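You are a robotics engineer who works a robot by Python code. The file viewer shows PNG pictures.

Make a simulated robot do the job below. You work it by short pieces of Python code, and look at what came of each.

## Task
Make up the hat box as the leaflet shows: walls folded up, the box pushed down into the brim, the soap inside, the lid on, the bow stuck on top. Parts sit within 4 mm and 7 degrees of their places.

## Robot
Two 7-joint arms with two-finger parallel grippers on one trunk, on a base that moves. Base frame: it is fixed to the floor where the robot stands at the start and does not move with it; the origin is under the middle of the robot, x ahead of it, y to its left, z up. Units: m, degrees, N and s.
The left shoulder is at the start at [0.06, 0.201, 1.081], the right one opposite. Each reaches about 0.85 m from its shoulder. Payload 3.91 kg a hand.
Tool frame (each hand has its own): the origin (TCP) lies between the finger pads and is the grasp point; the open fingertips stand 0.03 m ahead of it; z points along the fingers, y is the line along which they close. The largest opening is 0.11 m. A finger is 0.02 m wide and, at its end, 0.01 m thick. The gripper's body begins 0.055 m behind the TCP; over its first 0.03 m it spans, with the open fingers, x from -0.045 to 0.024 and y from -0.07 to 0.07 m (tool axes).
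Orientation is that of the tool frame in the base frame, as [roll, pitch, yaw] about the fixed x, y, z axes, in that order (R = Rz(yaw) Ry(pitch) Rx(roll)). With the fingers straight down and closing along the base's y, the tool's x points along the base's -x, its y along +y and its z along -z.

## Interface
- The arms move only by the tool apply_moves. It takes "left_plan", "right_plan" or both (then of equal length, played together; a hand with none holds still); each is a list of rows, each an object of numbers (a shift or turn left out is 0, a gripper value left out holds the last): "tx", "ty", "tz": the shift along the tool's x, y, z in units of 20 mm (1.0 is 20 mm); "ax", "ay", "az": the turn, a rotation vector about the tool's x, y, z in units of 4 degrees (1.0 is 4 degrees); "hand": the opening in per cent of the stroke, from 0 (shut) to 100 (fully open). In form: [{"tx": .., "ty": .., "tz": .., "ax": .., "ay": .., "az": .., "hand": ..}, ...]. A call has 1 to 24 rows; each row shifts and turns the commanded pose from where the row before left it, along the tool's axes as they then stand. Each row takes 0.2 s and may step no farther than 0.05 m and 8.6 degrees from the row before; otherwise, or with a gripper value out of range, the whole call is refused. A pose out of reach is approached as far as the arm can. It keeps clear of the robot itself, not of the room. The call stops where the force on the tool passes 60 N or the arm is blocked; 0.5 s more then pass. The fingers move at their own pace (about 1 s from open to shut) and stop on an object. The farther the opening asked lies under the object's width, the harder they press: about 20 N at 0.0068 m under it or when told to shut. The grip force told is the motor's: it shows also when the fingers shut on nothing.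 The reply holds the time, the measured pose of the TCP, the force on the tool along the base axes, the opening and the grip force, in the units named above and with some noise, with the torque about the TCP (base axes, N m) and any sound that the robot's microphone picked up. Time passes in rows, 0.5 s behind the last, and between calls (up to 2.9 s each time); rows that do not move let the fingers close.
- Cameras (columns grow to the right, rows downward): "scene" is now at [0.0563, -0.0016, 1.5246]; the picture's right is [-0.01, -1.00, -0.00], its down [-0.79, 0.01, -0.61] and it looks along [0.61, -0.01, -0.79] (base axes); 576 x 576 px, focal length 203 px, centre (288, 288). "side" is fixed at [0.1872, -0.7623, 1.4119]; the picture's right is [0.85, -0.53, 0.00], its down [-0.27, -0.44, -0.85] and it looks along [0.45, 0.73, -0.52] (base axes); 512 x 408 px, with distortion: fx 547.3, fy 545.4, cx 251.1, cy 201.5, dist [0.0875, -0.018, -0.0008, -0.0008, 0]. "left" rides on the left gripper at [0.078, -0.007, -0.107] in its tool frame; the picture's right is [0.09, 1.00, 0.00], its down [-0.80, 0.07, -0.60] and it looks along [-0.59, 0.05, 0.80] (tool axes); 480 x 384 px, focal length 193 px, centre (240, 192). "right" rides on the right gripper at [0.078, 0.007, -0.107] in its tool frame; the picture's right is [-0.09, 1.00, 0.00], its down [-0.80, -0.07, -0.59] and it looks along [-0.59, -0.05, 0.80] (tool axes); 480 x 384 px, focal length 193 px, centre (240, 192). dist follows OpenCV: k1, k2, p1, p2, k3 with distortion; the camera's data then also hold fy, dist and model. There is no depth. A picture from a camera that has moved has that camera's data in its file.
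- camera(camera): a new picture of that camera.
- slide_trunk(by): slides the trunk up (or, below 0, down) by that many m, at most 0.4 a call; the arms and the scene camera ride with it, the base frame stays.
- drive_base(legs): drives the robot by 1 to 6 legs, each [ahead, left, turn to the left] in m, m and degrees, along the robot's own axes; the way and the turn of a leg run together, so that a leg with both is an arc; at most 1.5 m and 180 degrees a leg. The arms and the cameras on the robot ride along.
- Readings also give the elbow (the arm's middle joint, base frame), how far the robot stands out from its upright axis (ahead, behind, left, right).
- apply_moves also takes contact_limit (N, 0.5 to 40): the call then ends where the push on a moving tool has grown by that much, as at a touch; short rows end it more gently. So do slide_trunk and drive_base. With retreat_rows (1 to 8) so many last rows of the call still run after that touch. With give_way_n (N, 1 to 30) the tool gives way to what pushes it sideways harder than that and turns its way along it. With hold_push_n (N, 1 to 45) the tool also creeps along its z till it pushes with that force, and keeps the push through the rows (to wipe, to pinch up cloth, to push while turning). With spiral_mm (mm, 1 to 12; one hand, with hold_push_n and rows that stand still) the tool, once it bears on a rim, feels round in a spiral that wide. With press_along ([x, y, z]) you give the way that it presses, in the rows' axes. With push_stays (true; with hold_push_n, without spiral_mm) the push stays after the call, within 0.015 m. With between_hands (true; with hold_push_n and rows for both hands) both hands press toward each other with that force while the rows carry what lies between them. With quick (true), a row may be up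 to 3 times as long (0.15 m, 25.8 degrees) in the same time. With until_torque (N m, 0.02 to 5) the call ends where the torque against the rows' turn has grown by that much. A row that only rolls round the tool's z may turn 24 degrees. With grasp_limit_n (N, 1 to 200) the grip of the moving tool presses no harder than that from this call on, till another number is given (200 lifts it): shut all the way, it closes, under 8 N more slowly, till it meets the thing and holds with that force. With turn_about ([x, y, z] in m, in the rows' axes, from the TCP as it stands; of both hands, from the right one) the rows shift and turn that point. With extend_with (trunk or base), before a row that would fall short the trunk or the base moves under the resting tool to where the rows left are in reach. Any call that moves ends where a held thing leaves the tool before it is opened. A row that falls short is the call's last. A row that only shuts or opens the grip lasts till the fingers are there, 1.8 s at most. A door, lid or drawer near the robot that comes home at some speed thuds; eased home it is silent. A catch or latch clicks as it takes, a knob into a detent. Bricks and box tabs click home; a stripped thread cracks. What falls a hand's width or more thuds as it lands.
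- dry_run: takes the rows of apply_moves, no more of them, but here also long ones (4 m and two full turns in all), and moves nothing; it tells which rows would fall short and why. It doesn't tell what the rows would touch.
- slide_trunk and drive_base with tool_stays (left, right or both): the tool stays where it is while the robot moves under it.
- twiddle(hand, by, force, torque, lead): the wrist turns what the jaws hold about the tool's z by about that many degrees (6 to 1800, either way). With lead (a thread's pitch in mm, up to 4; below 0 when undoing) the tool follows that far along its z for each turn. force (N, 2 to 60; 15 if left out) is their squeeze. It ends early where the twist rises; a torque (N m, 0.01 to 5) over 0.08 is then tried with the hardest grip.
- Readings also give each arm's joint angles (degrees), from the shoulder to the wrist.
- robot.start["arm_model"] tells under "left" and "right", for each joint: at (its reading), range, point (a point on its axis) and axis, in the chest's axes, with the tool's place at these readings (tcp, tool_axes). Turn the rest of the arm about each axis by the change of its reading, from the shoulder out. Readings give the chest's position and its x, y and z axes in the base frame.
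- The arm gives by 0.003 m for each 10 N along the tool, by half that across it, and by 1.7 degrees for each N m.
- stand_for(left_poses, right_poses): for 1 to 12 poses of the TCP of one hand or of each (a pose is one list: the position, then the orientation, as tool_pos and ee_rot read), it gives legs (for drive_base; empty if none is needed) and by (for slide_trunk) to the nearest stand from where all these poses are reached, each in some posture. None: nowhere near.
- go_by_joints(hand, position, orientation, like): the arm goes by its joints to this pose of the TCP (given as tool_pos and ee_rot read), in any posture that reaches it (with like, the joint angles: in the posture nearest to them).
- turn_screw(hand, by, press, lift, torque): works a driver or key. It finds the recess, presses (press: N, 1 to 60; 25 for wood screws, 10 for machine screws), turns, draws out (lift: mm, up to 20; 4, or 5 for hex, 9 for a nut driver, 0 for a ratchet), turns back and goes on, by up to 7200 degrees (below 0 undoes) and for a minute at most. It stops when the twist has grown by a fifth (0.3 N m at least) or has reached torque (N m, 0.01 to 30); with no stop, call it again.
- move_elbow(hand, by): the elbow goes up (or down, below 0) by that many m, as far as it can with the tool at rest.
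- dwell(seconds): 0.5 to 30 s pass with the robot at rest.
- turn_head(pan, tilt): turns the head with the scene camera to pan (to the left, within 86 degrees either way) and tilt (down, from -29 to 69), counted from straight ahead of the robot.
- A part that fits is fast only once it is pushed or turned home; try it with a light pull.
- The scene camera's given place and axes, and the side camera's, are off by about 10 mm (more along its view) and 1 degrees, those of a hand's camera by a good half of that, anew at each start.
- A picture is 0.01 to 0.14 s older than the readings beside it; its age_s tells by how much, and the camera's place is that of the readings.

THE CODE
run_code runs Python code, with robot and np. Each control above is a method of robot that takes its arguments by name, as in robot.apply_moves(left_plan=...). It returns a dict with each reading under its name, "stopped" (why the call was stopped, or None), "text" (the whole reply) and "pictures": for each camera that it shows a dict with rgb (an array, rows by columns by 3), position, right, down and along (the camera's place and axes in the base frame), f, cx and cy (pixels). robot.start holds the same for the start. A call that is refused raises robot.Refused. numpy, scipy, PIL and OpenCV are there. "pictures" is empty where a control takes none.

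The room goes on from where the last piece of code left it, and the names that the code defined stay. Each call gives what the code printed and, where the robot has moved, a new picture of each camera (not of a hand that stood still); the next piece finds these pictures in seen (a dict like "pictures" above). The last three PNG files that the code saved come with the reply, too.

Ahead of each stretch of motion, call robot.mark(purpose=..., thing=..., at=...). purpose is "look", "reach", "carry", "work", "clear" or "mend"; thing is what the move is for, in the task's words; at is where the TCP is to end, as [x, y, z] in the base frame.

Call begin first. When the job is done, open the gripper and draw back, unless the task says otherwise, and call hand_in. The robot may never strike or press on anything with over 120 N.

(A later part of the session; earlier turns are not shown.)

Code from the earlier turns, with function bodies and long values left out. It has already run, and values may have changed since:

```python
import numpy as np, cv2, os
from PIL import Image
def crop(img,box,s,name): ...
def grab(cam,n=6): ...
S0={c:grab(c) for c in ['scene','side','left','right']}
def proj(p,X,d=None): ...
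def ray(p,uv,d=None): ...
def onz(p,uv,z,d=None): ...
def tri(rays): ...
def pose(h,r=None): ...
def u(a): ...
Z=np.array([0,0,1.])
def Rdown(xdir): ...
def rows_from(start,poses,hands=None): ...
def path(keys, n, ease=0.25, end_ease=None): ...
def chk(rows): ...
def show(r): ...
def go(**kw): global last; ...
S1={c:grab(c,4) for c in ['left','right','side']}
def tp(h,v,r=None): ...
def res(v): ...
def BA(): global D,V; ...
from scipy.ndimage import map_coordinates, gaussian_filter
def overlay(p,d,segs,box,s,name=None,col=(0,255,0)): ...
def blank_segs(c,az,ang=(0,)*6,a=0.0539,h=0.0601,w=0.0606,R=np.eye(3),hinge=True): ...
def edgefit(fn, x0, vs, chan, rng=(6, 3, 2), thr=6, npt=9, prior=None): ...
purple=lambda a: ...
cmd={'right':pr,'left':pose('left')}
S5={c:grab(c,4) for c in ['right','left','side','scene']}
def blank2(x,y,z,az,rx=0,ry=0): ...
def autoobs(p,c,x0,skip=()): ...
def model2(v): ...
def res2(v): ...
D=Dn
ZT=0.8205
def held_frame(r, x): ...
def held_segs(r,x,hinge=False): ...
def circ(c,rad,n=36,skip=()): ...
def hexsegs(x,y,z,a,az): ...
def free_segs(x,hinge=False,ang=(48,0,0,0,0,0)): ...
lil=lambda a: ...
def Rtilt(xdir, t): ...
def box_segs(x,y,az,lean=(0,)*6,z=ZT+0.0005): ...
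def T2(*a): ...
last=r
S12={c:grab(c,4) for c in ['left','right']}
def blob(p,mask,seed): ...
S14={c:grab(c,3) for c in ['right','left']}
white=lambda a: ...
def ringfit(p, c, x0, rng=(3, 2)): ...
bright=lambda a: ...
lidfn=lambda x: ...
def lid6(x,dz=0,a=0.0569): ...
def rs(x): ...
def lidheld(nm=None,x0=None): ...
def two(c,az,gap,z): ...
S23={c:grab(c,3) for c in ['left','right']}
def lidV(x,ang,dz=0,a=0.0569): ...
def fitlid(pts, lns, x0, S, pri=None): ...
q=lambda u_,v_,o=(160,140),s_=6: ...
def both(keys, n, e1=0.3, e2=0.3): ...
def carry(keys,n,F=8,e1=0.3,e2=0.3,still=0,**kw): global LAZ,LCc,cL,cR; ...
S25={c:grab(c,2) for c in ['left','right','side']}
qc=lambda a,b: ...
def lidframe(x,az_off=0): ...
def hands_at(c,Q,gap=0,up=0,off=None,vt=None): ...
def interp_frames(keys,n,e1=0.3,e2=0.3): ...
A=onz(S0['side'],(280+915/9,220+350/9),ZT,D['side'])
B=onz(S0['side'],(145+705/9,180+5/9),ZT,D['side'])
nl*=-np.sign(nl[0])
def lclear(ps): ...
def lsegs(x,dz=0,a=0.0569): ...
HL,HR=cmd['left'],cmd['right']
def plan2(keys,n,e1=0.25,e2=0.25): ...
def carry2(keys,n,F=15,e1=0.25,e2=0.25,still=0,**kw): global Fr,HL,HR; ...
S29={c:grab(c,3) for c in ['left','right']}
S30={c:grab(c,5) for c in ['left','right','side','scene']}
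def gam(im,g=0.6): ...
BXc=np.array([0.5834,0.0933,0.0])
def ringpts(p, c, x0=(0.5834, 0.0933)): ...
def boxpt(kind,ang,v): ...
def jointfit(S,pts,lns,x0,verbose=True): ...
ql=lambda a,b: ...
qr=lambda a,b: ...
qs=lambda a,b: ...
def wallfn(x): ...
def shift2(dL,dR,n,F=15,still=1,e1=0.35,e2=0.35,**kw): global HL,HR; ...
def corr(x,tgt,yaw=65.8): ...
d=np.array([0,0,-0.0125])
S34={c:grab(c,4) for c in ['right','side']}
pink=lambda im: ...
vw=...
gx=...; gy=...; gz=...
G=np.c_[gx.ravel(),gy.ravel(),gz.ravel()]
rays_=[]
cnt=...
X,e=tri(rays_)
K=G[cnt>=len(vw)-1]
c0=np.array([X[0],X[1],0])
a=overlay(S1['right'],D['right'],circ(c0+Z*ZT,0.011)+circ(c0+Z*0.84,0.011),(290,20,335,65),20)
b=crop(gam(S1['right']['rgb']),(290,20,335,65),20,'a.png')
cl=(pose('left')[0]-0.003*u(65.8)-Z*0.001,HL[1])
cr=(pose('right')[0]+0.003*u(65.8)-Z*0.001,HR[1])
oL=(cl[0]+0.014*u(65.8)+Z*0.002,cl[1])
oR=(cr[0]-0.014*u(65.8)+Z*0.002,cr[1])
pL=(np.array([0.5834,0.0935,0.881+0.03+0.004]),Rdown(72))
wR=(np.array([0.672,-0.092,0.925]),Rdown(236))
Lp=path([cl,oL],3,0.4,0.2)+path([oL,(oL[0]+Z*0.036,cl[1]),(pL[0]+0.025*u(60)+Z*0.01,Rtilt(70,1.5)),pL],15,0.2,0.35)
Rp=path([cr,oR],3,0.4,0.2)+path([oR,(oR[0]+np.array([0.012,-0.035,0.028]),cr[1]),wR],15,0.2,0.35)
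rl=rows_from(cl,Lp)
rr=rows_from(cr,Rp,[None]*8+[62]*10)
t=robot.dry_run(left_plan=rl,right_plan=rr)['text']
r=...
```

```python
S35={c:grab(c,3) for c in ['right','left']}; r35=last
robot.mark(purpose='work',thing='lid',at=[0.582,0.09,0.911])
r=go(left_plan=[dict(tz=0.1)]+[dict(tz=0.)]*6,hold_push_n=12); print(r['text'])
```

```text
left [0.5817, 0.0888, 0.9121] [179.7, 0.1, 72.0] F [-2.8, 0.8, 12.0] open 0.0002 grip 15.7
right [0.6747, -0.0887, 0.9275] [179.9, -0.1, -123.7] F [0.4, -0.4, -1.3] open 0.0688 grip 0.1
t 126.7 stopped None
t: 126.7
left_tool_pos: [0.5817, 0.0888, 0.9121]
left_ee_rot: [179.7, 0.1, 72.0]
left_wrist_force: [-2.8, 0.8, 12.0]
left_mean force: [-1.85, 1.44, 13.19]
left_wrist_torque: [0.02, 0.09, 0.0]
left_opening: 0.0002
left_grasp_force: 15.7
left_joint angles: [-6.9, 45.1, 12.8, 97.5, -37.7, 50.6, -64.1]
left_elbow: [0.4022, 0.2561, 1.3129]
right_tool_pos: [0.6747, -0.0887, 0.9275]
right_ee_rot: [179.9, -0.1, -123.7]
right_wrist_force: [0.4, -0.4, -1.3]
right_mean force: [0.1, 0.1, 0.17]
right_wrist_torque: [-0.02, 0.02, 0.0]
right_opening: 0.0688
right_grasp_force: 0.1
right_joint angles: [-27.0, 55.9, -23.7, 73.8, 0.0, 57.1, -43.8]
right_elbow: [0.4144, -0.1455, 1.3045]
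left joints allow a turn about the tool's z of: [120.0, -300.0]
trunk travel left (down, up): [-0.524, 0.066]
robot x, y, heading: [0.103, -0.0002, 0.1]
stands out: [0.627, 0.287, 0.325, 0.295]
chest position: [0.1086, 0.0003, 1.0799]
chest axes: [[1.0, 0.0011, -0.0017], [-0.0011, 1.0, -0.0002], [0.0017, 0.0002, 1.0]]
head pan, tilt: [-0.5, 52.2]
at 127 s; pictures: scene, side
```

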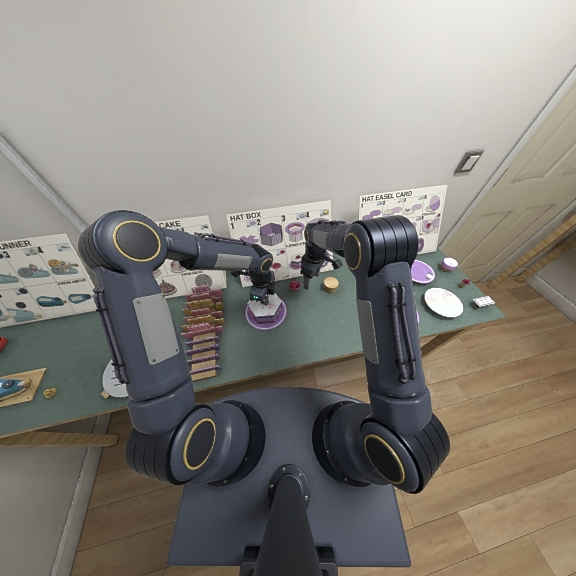

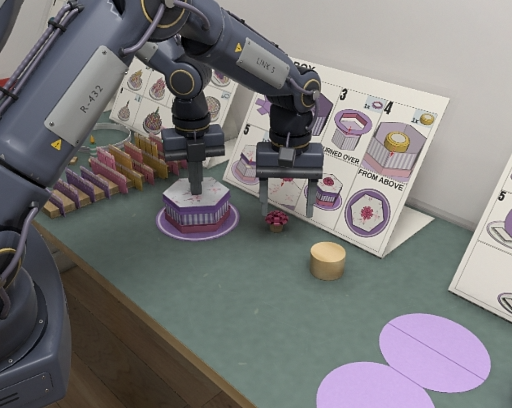

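```python
cl=(pose('left')[0]-Z*0.0035,Rdown(72)); cr=(np.array([0.6745,-0.089,0.9267]),Rdown(236))
BW=np.array([0.696,-0.0238,0.843])
gb=(np.array([BW[0],BW[1],0.8712]),Rdown(236))
Le=(np.array([0.52,0.27,1.0]),Rdown(135))
Lp=path([cl,(cl[0]+np.array([-0.002,0.004,0.04]),Rdown(74)),Le],18,0.25,0.3)
Rp=[cr]*4+path([cr,(gb[0]+np.array([-0.002,-0.006,0.03]),gb[1]),gb],14,0.3,0.45)
rl=rows_from(cl,Lp,[None]*6+[100]*12); rr=rows_from(cr,Rp); t=robot.dry_run(left_plan=rl,right_plan=rr)['text']; print(chk(rl),chk(rr),t)
if t.startswith('every'):
    robot.mark(purpose='reach',thing='bow',at=[float(v) for v in gb[0]])
    r=go(left_plan=rl,right_plan=rr); cmd['left'],cmd['right']=Le,gb
    S36={c:grab(c,3) for c in ['right','side']}; r36=last
    overlay(S36['right'],D['right'],circ(BW,0.0225),(170,115,320,235),7,'a.png'); crop(gam(S36['side']['rgb']),(240,180,315,245),12,'b.png')
```

```text
(np.float64(0.0219), np.float64(5.19)) (np.float64(0.0125), np.float64(0.0)) every row is in reach
left [0.5197, 0.2699, 0.9984] [179.9, 0.1, 134.8] F [-0.2, 0.5, -0.1] open 0.1102 grip 0.1
right [0.6961, -0.0225, 0.8731] [179.9, -0.1, -123.7] F [0.4, -0.4, 0.7] open 0.0688 grip 0.0
t 131.4 stopped None
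at 131 s; pictures: scene, right, left, side, a.png, b.png
```

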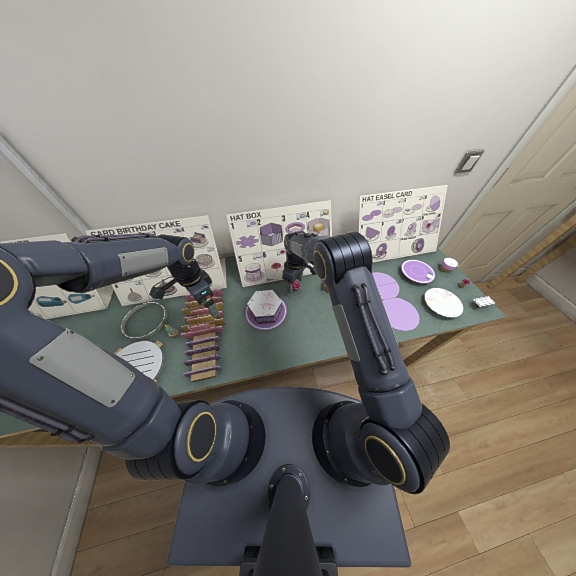

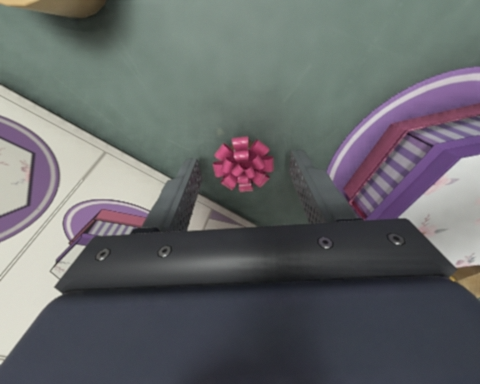

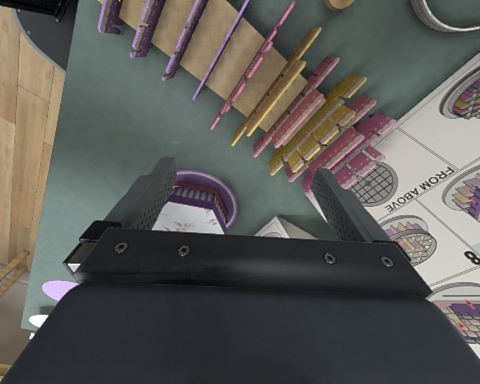

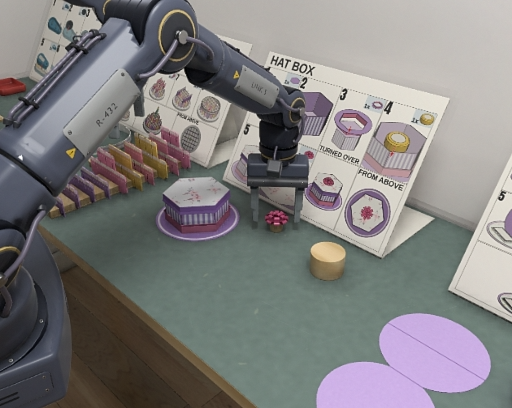

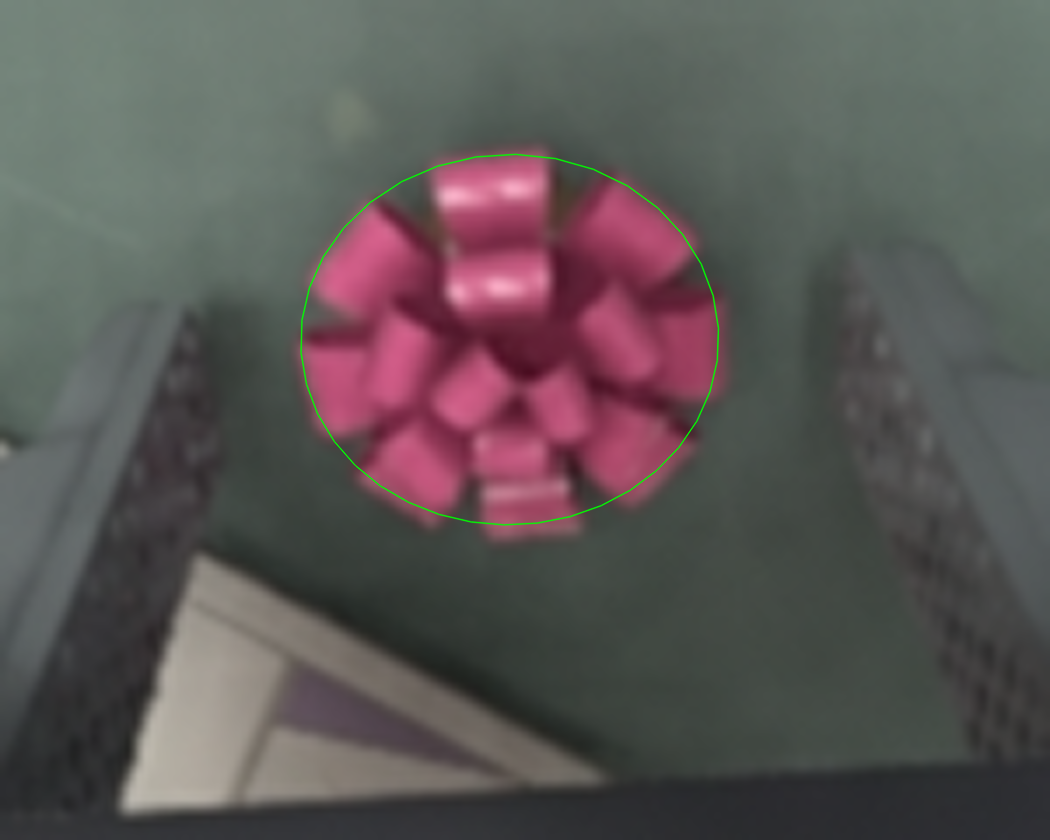

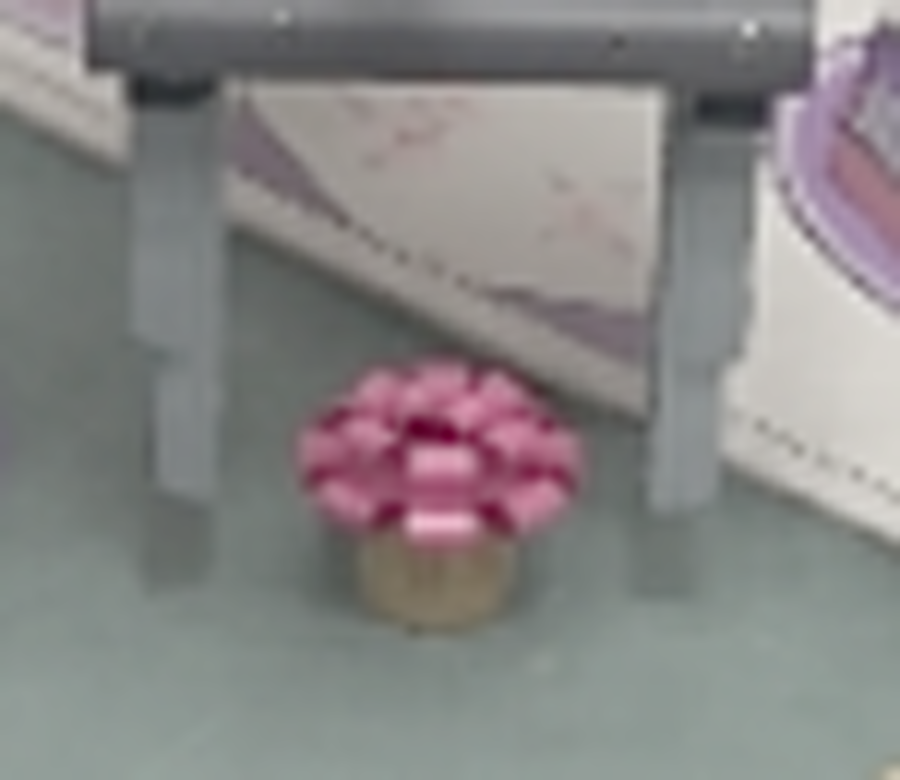

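```python
gb2=(gb[0]-Z*0.0022,gb[1])
r=go(right_plan=rows_from(gb,[gb2],[52])+[dict(hand=0)],grasp_limit_n=6); cmd['right']=gb2
S37={c:grab(c,3) for c in ['right','side']}; r37=last
overlay(S37['right'],D['right'],circ(BW,0.0225),(170,115,320,235),7,'a.png'); crop(gam(S37['side']['rgb']),(240,180,315,245),12,'b.png');
```

```text
left [0.5198, 0.2703, 0.9989] [179.9, 0.1, 134.8] F [0.4, 0.2, -0.3] open 0.1102 grip 0.1
right [0.6952, -0.0234, 0.8691] [179.9, -0.2, -124.1] F [0.6, 0.9, 1.4] open 0.0419 grip 5.4
t 134.4 stopped None
at 134 s; pictures: scene, right, side, a.png, b.png
```

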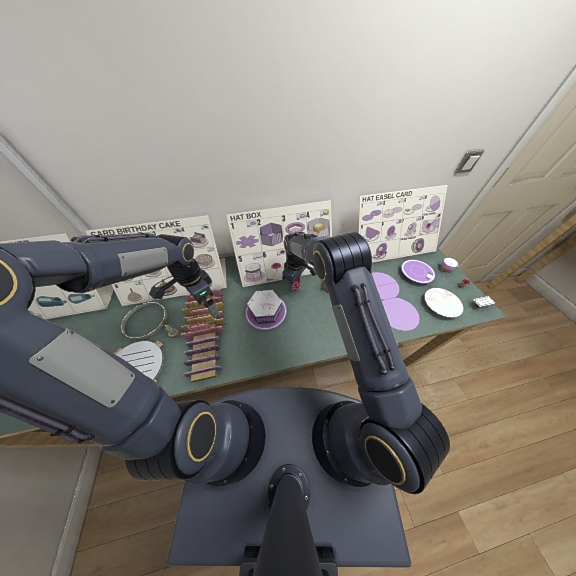

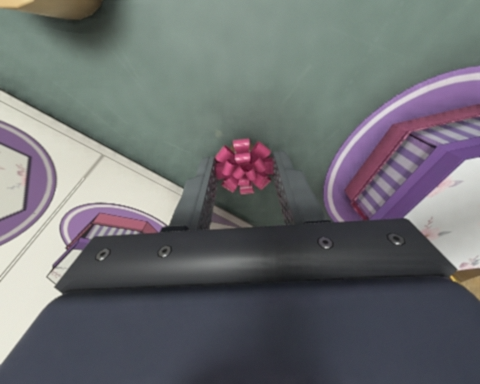

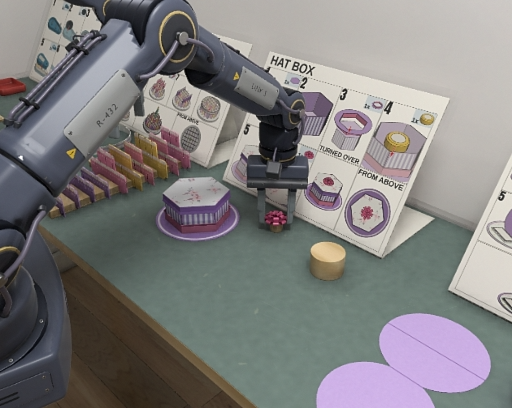

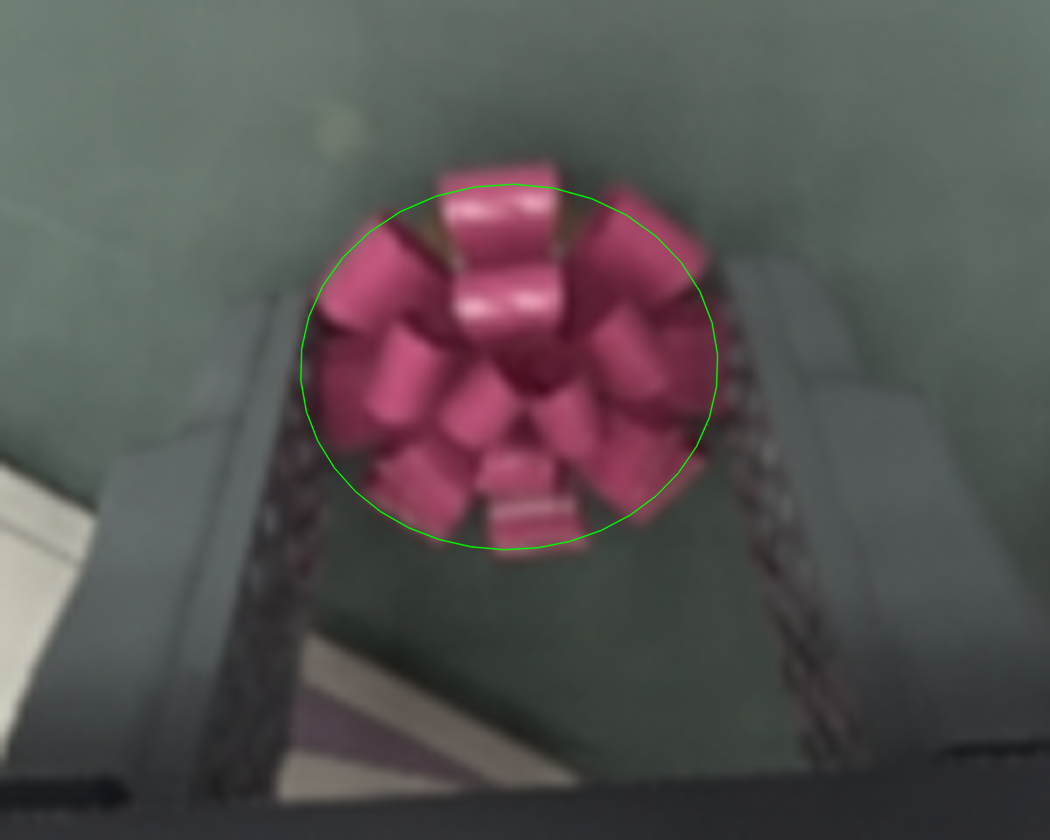

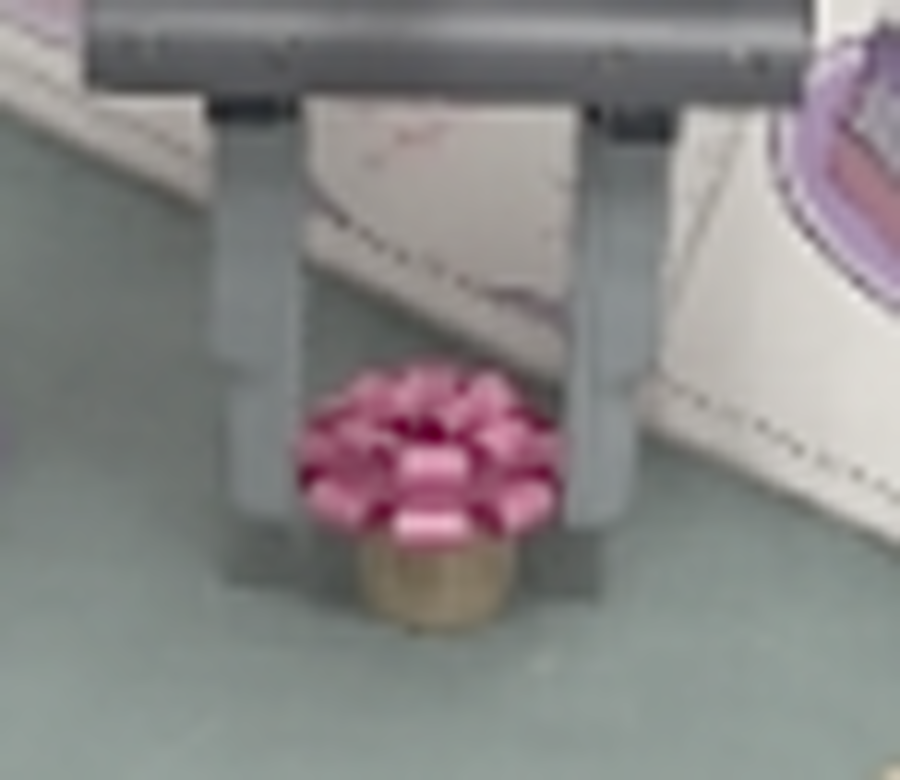

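```python
e1=(A-B)/np.linalg.norm(A-B); e2=np.cross(nl,e1); e2*=np.sign(e2[2])
def rectp(p,d,c,ea,eb,half,ppm):
    s_=np.arange(-half,half,1/ppm); U,Vv=np.meshgrid(s_,-s_); X=c+U.reshape(-1,1)*ea+Vv.reshape(-1,1)*eb; uv=proj(p,X,d)-0.5
    return cv2.remap(p['rgb'],uv[:,0].reshape(U.shape).astype(np.float32),uv[:,1].reshape(U.shape).astype(np.float32),cv2.INTER_CUBIC)
def onleaf(p,uv,d):
    c,v=ray(p,uv,d); return c+v*((A-c)@nl)/(v@nl)
ims=[]
for p,c,uv in ((S35['right'],'right',(97,202)),(S25['left'],'left',(374,231)),(S0['side'],'side',(367,213))):
    ims.append(gam(rectp(p,D[c],onleaf(p,uv,D[c]),e1,e2,0.05,5500),0.8))
Image.fromarray(np.hstack(ims)).save('a.png')
# lid and bow as they lay at the start (up = away from the robot, square to the table)
i1=rectp(S12['right'],D['right'],np.array([0.6998,-0.1788,0.86]),u(283.1),u(13.1),0.075,3667)
i2=rectp(S23['left'],D['left'],np.array([0.696,-0.023,0.848]),u(283.1),u(13.1),0.03,9167)
i3=rectp(S35['left'],D['left'],np.array([0.5834,0.0935,0.882]),u(283.1+52.8),u(13.1+52.8),0.075,3667)
h_=min(i.shape[0] for i in (i1,i2,i3)); Image.fromarray(np.hstack([gam(i[:h_],0.8) for i in (i1,i2,i3)])).save('b.png')
x,n,e=edgefit(lid6,[0.5834,0.0935,0.882,65.8,0,0],[(S35['left'],D['left'])],bright,rng=(4,2),thr=8,npt=15); print('lid',np.round(x,4),n,e)
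print(ringfit(S35['left'],'left',[0.5834,0.0933,0.8208],rng=(2,1.5)))
x,n,e=edgefit(lid6,[0.5834,0.0935,0.882,65.8,0,0],[(S37['side'],D['side'])],bright,rng=(3,2),thr=8,npt=15,prior=lambda x:np.r_[(x[2]-0.8815)/0.0002]); print('lid side',np.round(x,4),n,e)
```

```text
lid [ 5.84300e-01  9.69000e-02  8.80900e-01  6.54471e+01  1.63000e-01
 -1.56000e-02] 76 0.03163170128363426
(array([0.58429104, 0.09562445, 0.82060033]), 117, 0.3171509737563306)
lid side [ 0.5833  0.0916  0.8815 65.2663  0.0675 -0.1484] 76 0.009755104088286925
at 134 s; pictures: a.png, b.png
```

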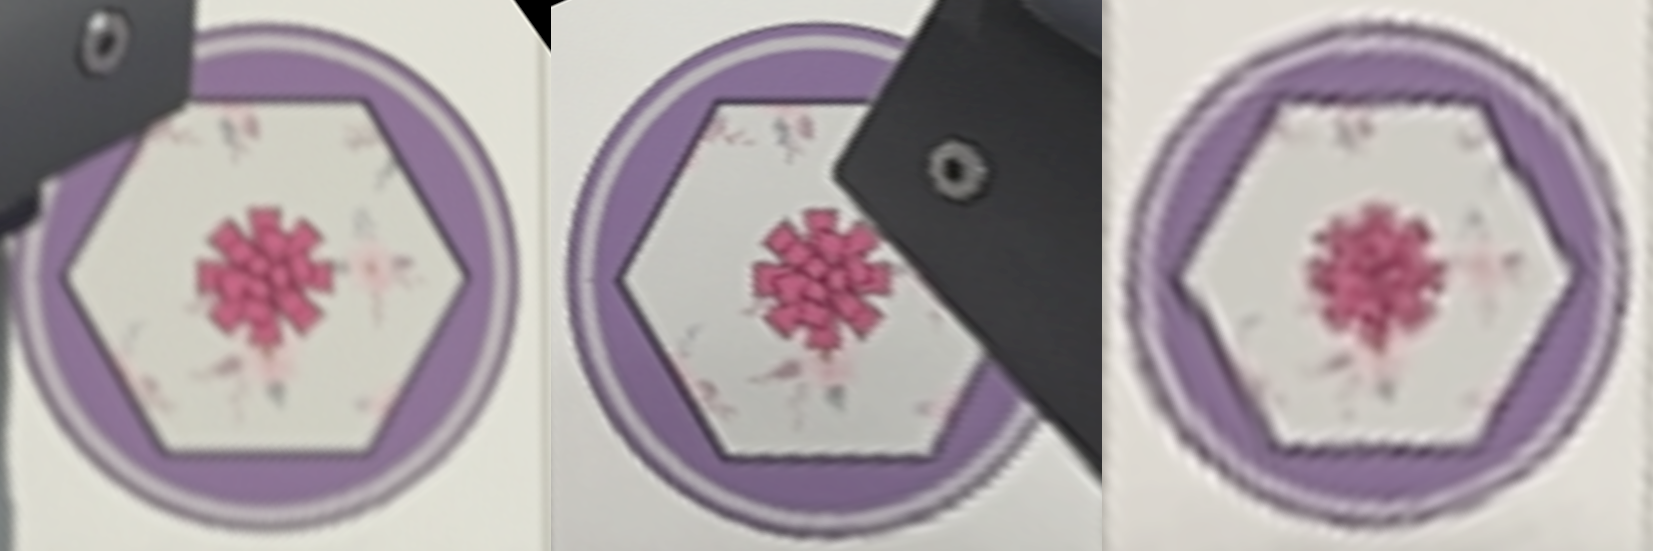

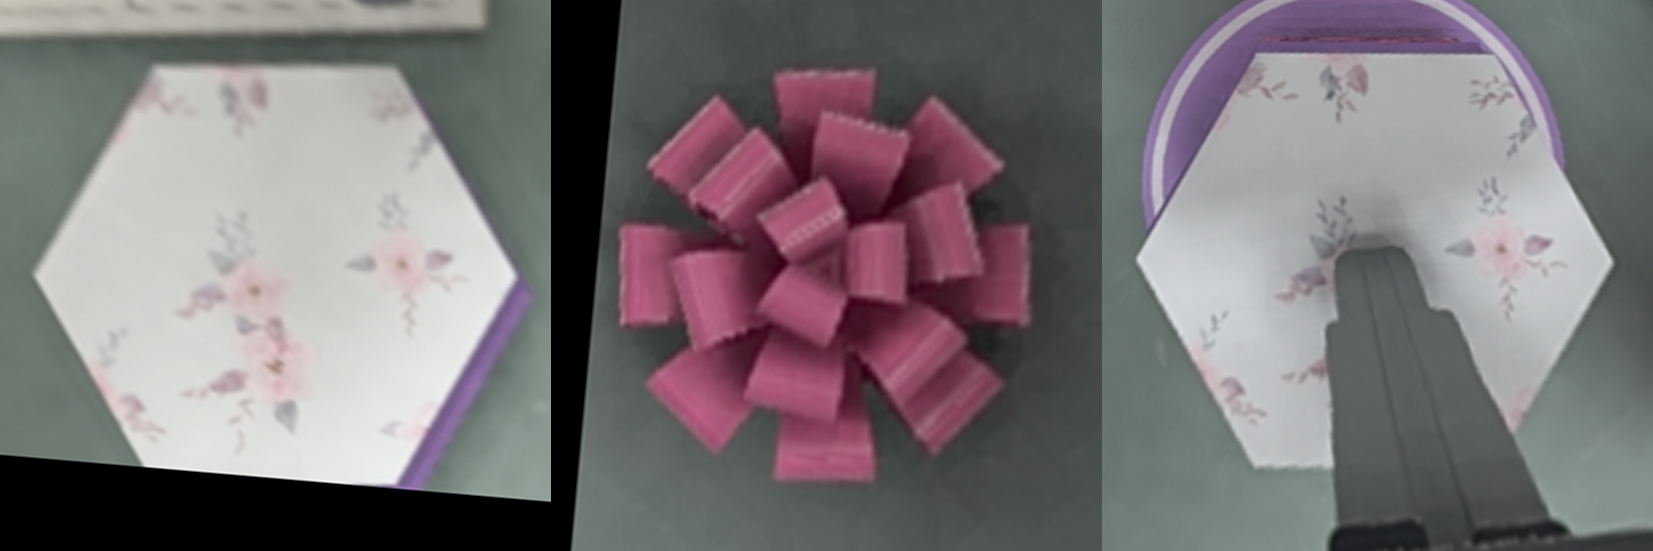

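```python
Rw=Rdown(288.4); hb=(np.array([0.5830,0.0925,0.9205]),Rw)
p,R=cmd['right']
k=[(p,R),(p+np.array([-0.003,0.002,0.035]),Rdown(238)),(np.array([0.665,0.008,0.933]),Rdown(252)),(np.array([0.597,0.078,0.93]),Rdown(284)),hb]
Rp=path(k,17,0.3,0.35); rr=rows_from(cmd['right'],Rp); t=robot.dry_run(right_plan=rr)['text']; print(chk(rr),t)
if t.startswith('every'):
    robot.mark(purpose='carry',thing='bow',at=[0.583,0.093,0.912])
    r=go(right_plan=rr); cmd['right']=hb
    S38={c:grab(c,3) for c in ['right','side','left']}; r38=last
    x,n,e=edgefit(lid6,[0.5834,0.0935,0.8815,65.4,0,0],[(S38['right'],D['right'])],bright,rng=(5,2),thr=8,npt=15); print('lid',np.round(x,4),n,e); XLid=x
    p,R=pose('right'); bc=p+R@np.array([0,0,0.026])
    overlay(S38['right'],D['right'],lid6(x)+circ(bc,0.0225),(140,50,350,235),6,'a.png'); crop(gam(S38['side']['rgb']),(150,140,250,248),9,'b.png')
```

```text
(np.float64(0.0196), np.float64(4.92)) every row is in reach
left [0.5204, 0.27, 0.9999] [179.9, 0.1, 134.8] F [0.6, 0.5, -0.9] open 0.1102 grip 0.0
right [0.5833, 0.0906, 0.9193] [-179.9, 0.0, -71.6] F [-0.7, -0.8, 0.8] open 0.0419 grip 5.4
t 138.0 stopped None
lid [ 0.5836  0.0914  0.8814 65.6409 -2.323   1.2973] 35 0.049205278536296915
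at 138 s; pictures: scene, right, side, a.png, b.png
```

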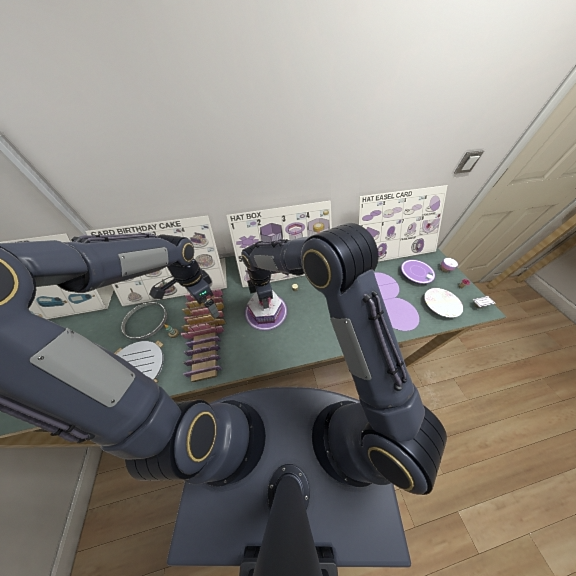

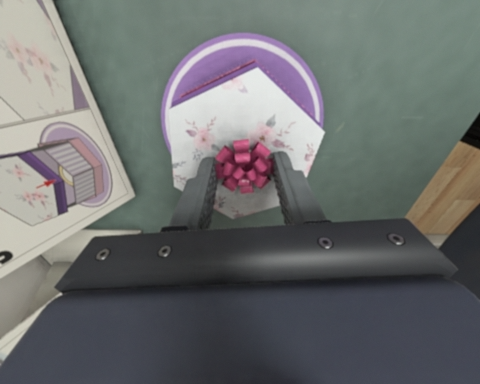

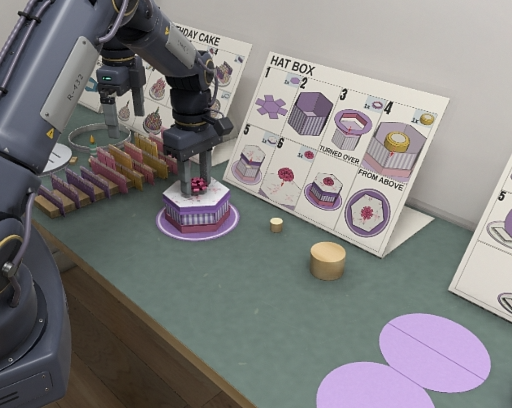

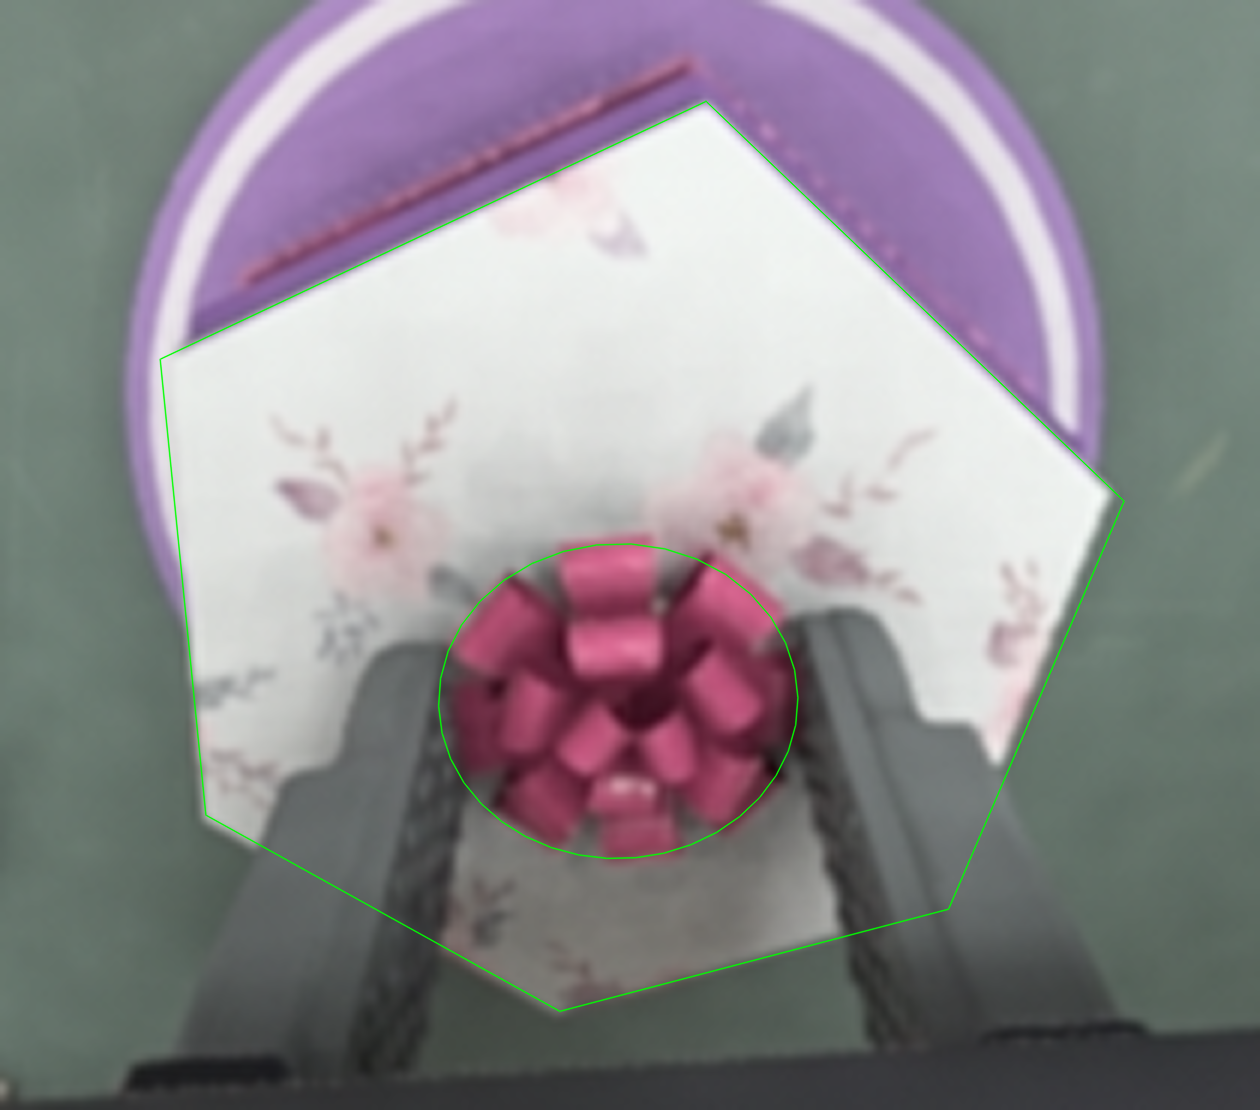

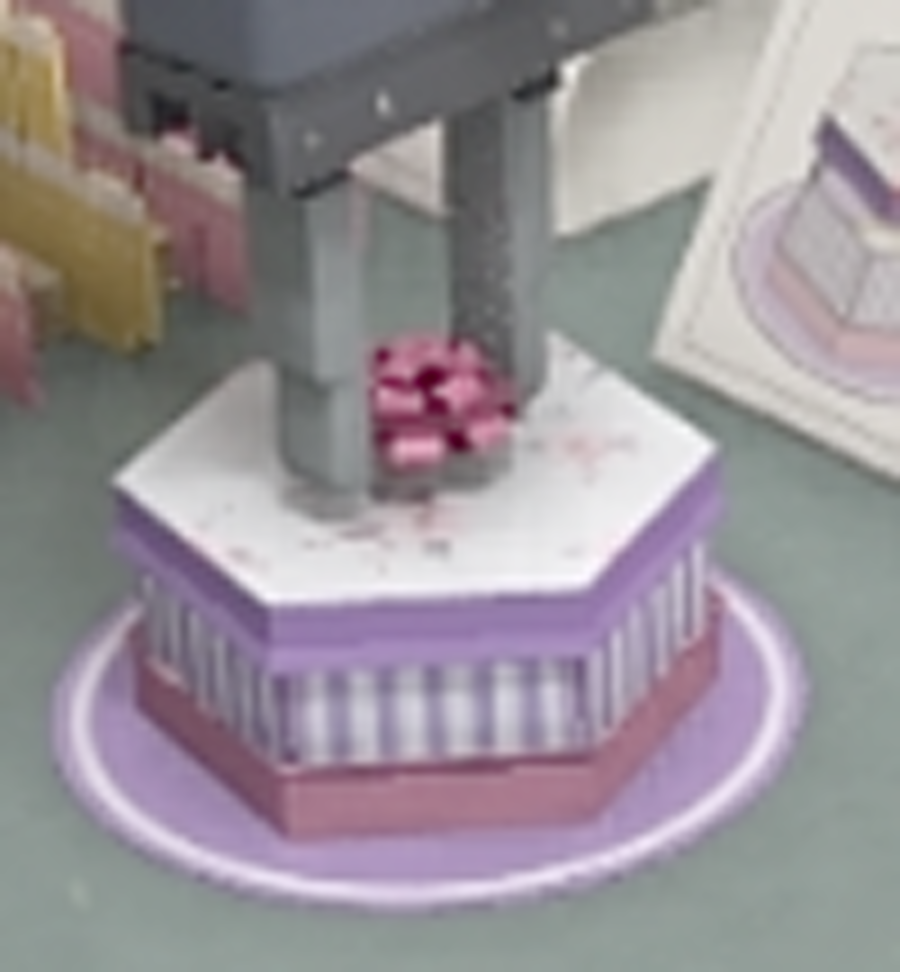

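```python
qq=lambda a,b:q(a,b,(140,50),6)
x=fitlid([('right',210,0,qq(707,101)),('right',150,0,qq(1110,494)),('right',330,0,qq(205,820)),('right',30,0,qq(560,1013))],
 [('right',150,90,qq(997,765)),('right',30,90,qq(840,935)),('right',210,270,qq(200,342)),('right',270,330,qq(186,630)),('right',330,30,qq(255,850))],[0.5834,0.092,0.8815,65.5,0,0],S38,pri=lambda x:[x[4]/0.05,x[5]/0.05])
x2,n,e=edgefit(lambda y:lid6(np.r_[y,0,0]),x[:4],[(S38['right'],D['right'])],bright,rng=(2,1.5),thr=8,npt=15); print(np.round(x2,4),n,e)
p,R=pose('right'); print('bow (on the tool axis)',np.round(p+R@np.array([0,0,0.026]),4))
# bow's own centre: mean of its outer loop tips, at their height
tips=[qq(607,540),qq(750,577),qq(790,698),qq(752,810),qq(643,860),qq(532,826),qq(453,722),qq(482,610)]
P_=np.array([onz(S38['right'],t,p[2]-0.025,D['right']) for t in tips]); print(np.round(P_.mean(0),4),np.round(np.linalg.norm(P_-P_.mean(0),axis=1),4))
```

```text
[ 5.83600e-01  9.18000e-02  8.79500e-01  6.54422e+01 -5.00000e-04
 -8.00000e-04] res [-0.2  0.3  0.1 -0.2 -0.3 -0.1 -0.4  0.4  0.4  0.2 -0.1  0.3  0.3 -0.
 -0. ]
[ 0.5835  0.0917  0.8795 65.4406] 66 0.03015145546736827
bow (on the tool axis) [0.5833 0.0906 0.8933]
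[0.5826 0.0894 0.8943] [0.0225 0.0228 0.0203 0.0223 0.0231 0.0213 0.0217 0.022 ]
at 138 s; pictures: none, as the robot has not moved
```

```python
d1=(hb[0]+np.array([0.0007,0.0015,-0.0052]),Rw)
r=go(right_plan=rows_from(hb,path([hb,d1],3))); cmd['right']=d1
robot.mark(purpose='work',thing='bow',at=[0.5838,0.092,0.911])
r=go(right_plan=[dict(tz=0.05)]+[dict(tz=0.)]*6,hold_push_n=6); print(r['text'])
S39={c:grab(c,3) for c in ['right','side']}; r39=last
x2,n,e=edgefit(lambda y:lid6(np.r_[y,0,0]),x2,[(S39['right'],D['right'])],bright,rng=(3,1.5),thr=8,npt=15); print(np.round(x2,4),n,e)
overlay(S39['right'],D['right'],lid6(np.r_[x2,0,0])+circ(x2[:3]+Z*0.0045,0.022),(140,50,350,235),6,'a.png'); crop(gam(S39['side']['rgb']),(150,140,250,248),9,'b.png');
```

```text
left [0.5205, 0.2699, 0.9999] [179.9, 0.1, 134.8] F [-0.3, 0.2, -0.2] open 0.1102 grip 0.0
right [0.5834, 0.0922, 0.9155] [-179.9, 0.0, -71.6] F [-0.3, -0.2, 0.1] open 0.0419 grip 4.5
t 138.9 stopped None
left [0.5204, 0.2699, 0.9999] [179.9, 0.1, 134.8] F [-0.2, -0.3, -0.2] open 0.1102 grip 0.0
right [0.5839, 0.0932, 0.9119] [-179.9, 0.0, -71.6] F [-0.6, -0.5, 6.7] open 0.0419 grip 5.6
t 140.5 stopped None
t: 140.5
left_tool_pos: [0.5204, 0.2699, 0.9999]
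left_ee_rot: [179.9, 0.1, 134.8]
left_wrist_force: [-0.2, -0.3, -0.2]
left_mean force: [-0.15, -0.21, 0.12]
left_wrist_torque: [0.0, 0.02, 0.02]
left_opening: 0.1102
left_grasp_force: 0.0
left_joint angles: [2.9, 17.2, -0.7, 108.8, -24.4, 55.0, -34.5]
left_elbow: [0.2658, 0.3196, 1.3831]
right_tool_pos: [0.5839, 0.0932, 0.9119]
right_ee_rot: [-179.9, 0.0, -71.6]
right_wrist_force: [-0.6, -0.5, 6.7]
right_mean force: [-0.23, -0.59, 5.32]
right_wrist_torque: [-0.04, 0.09, -0.02]
right_opening: 0.0419
right_grasp_force: 5.6
right_joint angles: [-41.2, 61.4, -10.8, 76.8, -8.4, 54.0, -67.6]
right_elbow: [0.3909, -0.0721, 1.3008]
right joints allow a turn about the tool's z of: [280.0, -130.0]
trunk travel left (down, up): [-0.524, 0.066]
robot x, y, heading: [0.103, -0.0002, 0.1]
stands out: [0.538, 0.287, 0.383, 0.298]
chest position: [0.1079, 0.0011, 1.08]
chest axes: [[1.0, 0.0011, -0.0015], [-0.0011, 1.0, -0.0009], [0.0015, 0.0009, 1.0]]
head pan, tilt: [-0.5, 52.2]
[ 0.5839  0.0932  0.881  65.2579] 27 0.09855783758941739
at 141 s; pictures: scene, right, side, a.png, b.png
```

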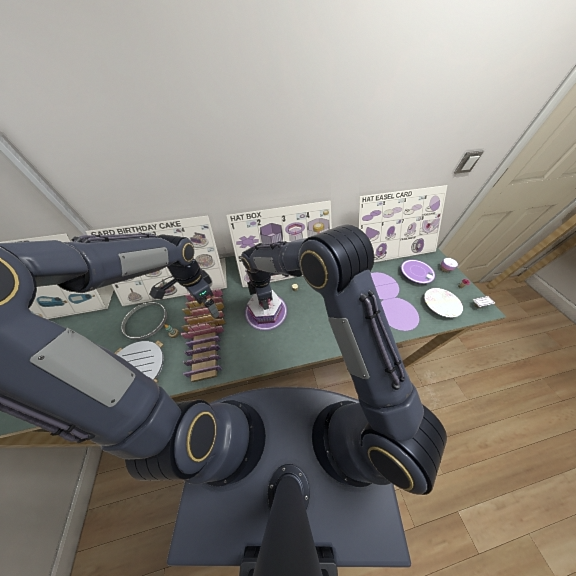

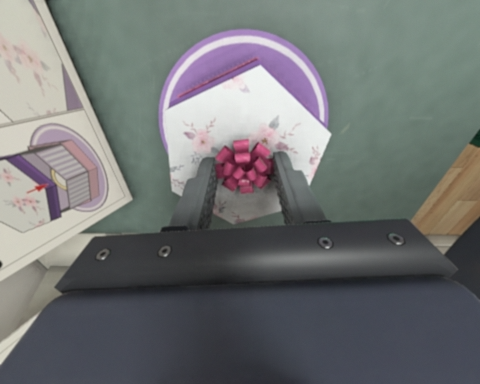

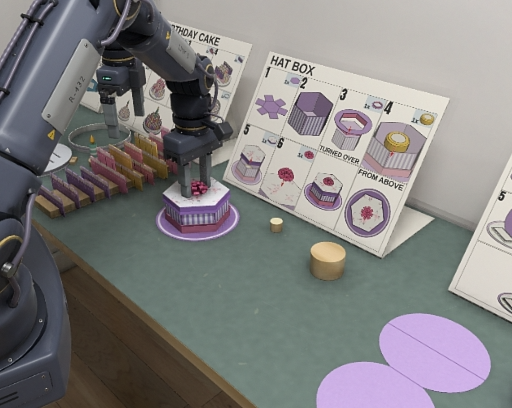

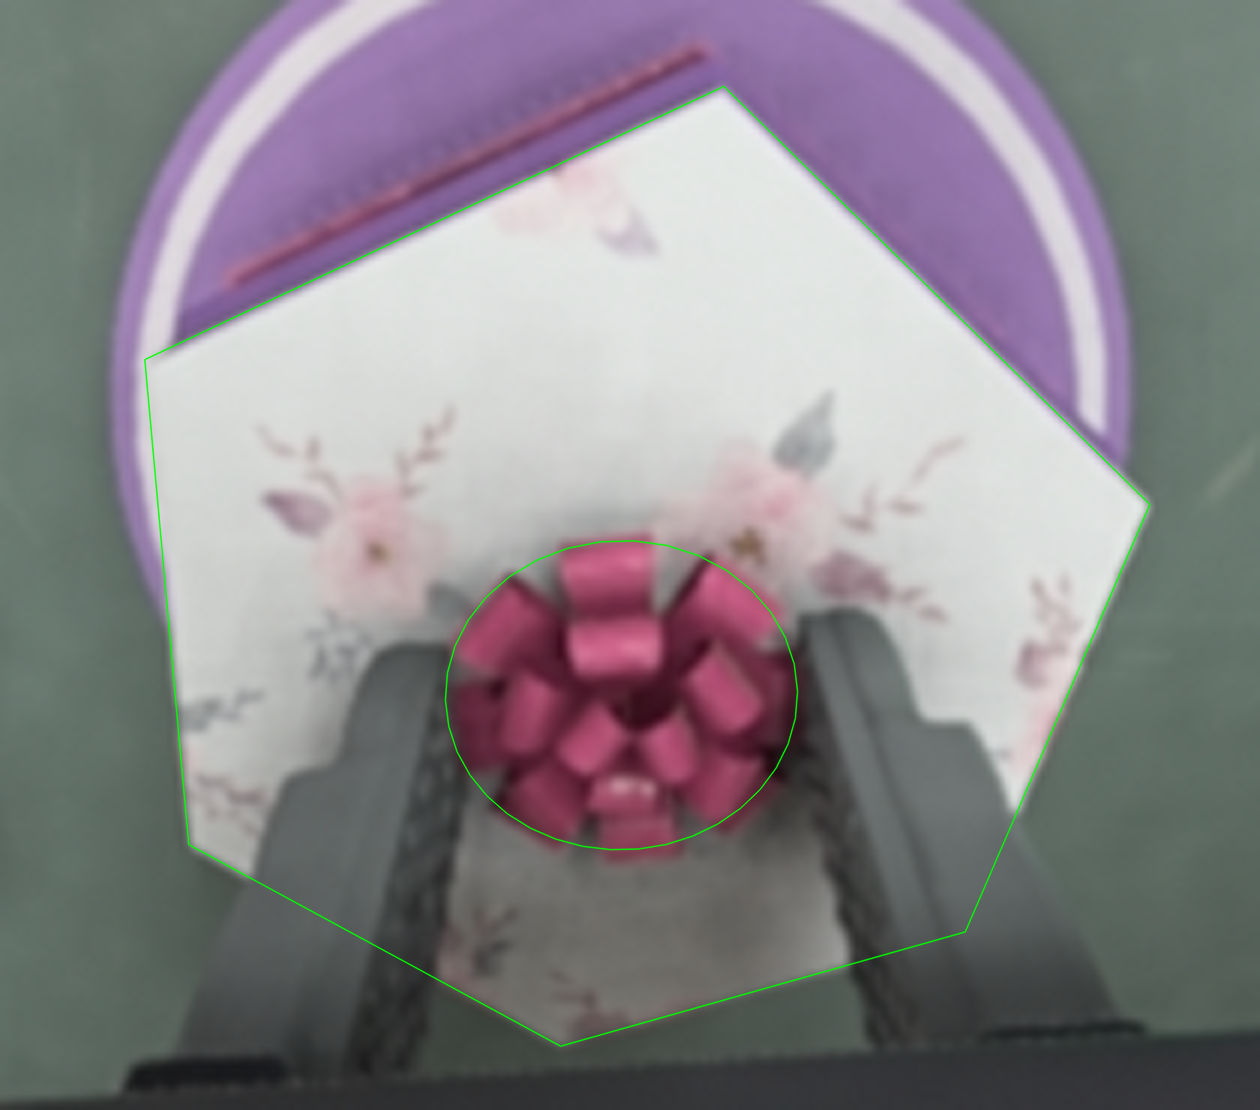

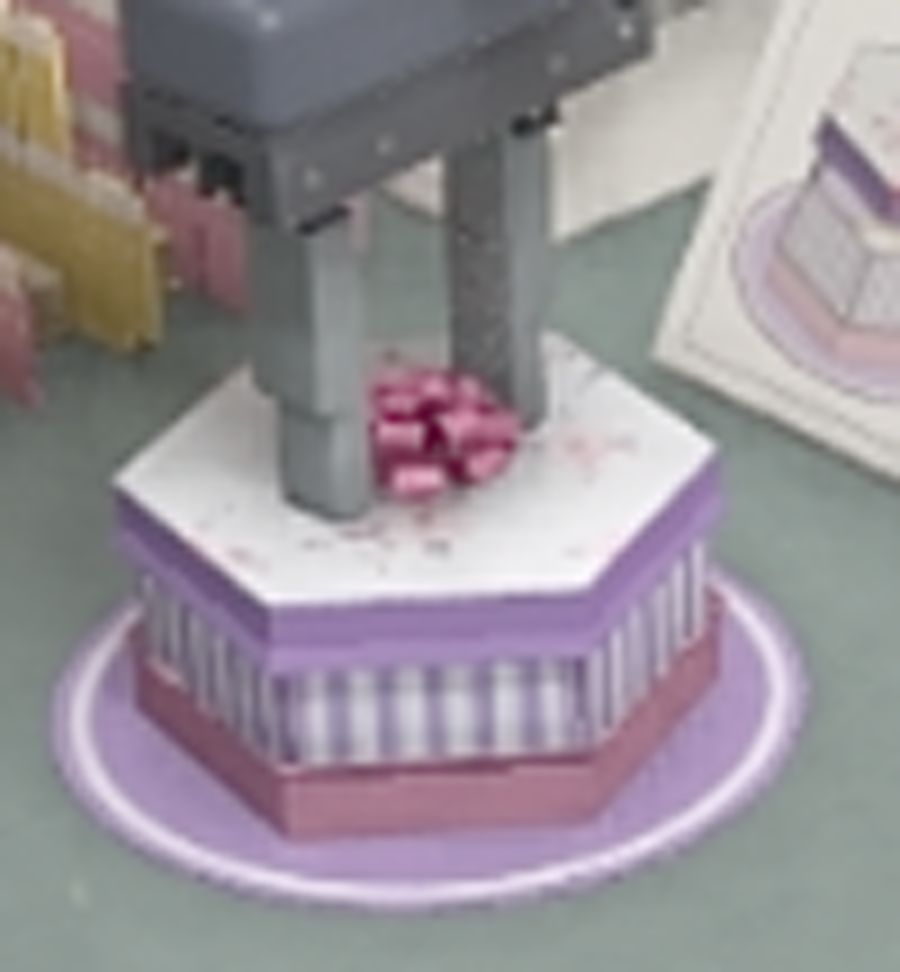

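```python
rows=[dict(tz=-0.04,hand=50),dict(tz=-0.04),dict(tz=0.),dict(tz=-0.1),dict(tz=-0.4),dict(tz=-0.45),dict(tz=-0.2),dict(hand=0)]
r=go(right_plan=rows,grasp_limit_n=15)
S40={c:grab(c,3) for c in ['right','side']}; r40=last
crop(gam(S40['side']['rgb']),(150,140,250,248),9,'b.png');
```

```text
left [0.5205, 0.2699, 0.9999] [179.9, 0.1, 134.8] F [-0.5, -0.2, -0.3] open 0.1102 grip 0.0
right [0.5833, 0.0937, 0.9342] [179.7, 0.2, -71.7] F [0.2, 0.0, -0.3] open 0.0 grip 4.2
t 144.9 stopped None
at 145 s; pictures: scene, right, side, b.png
```

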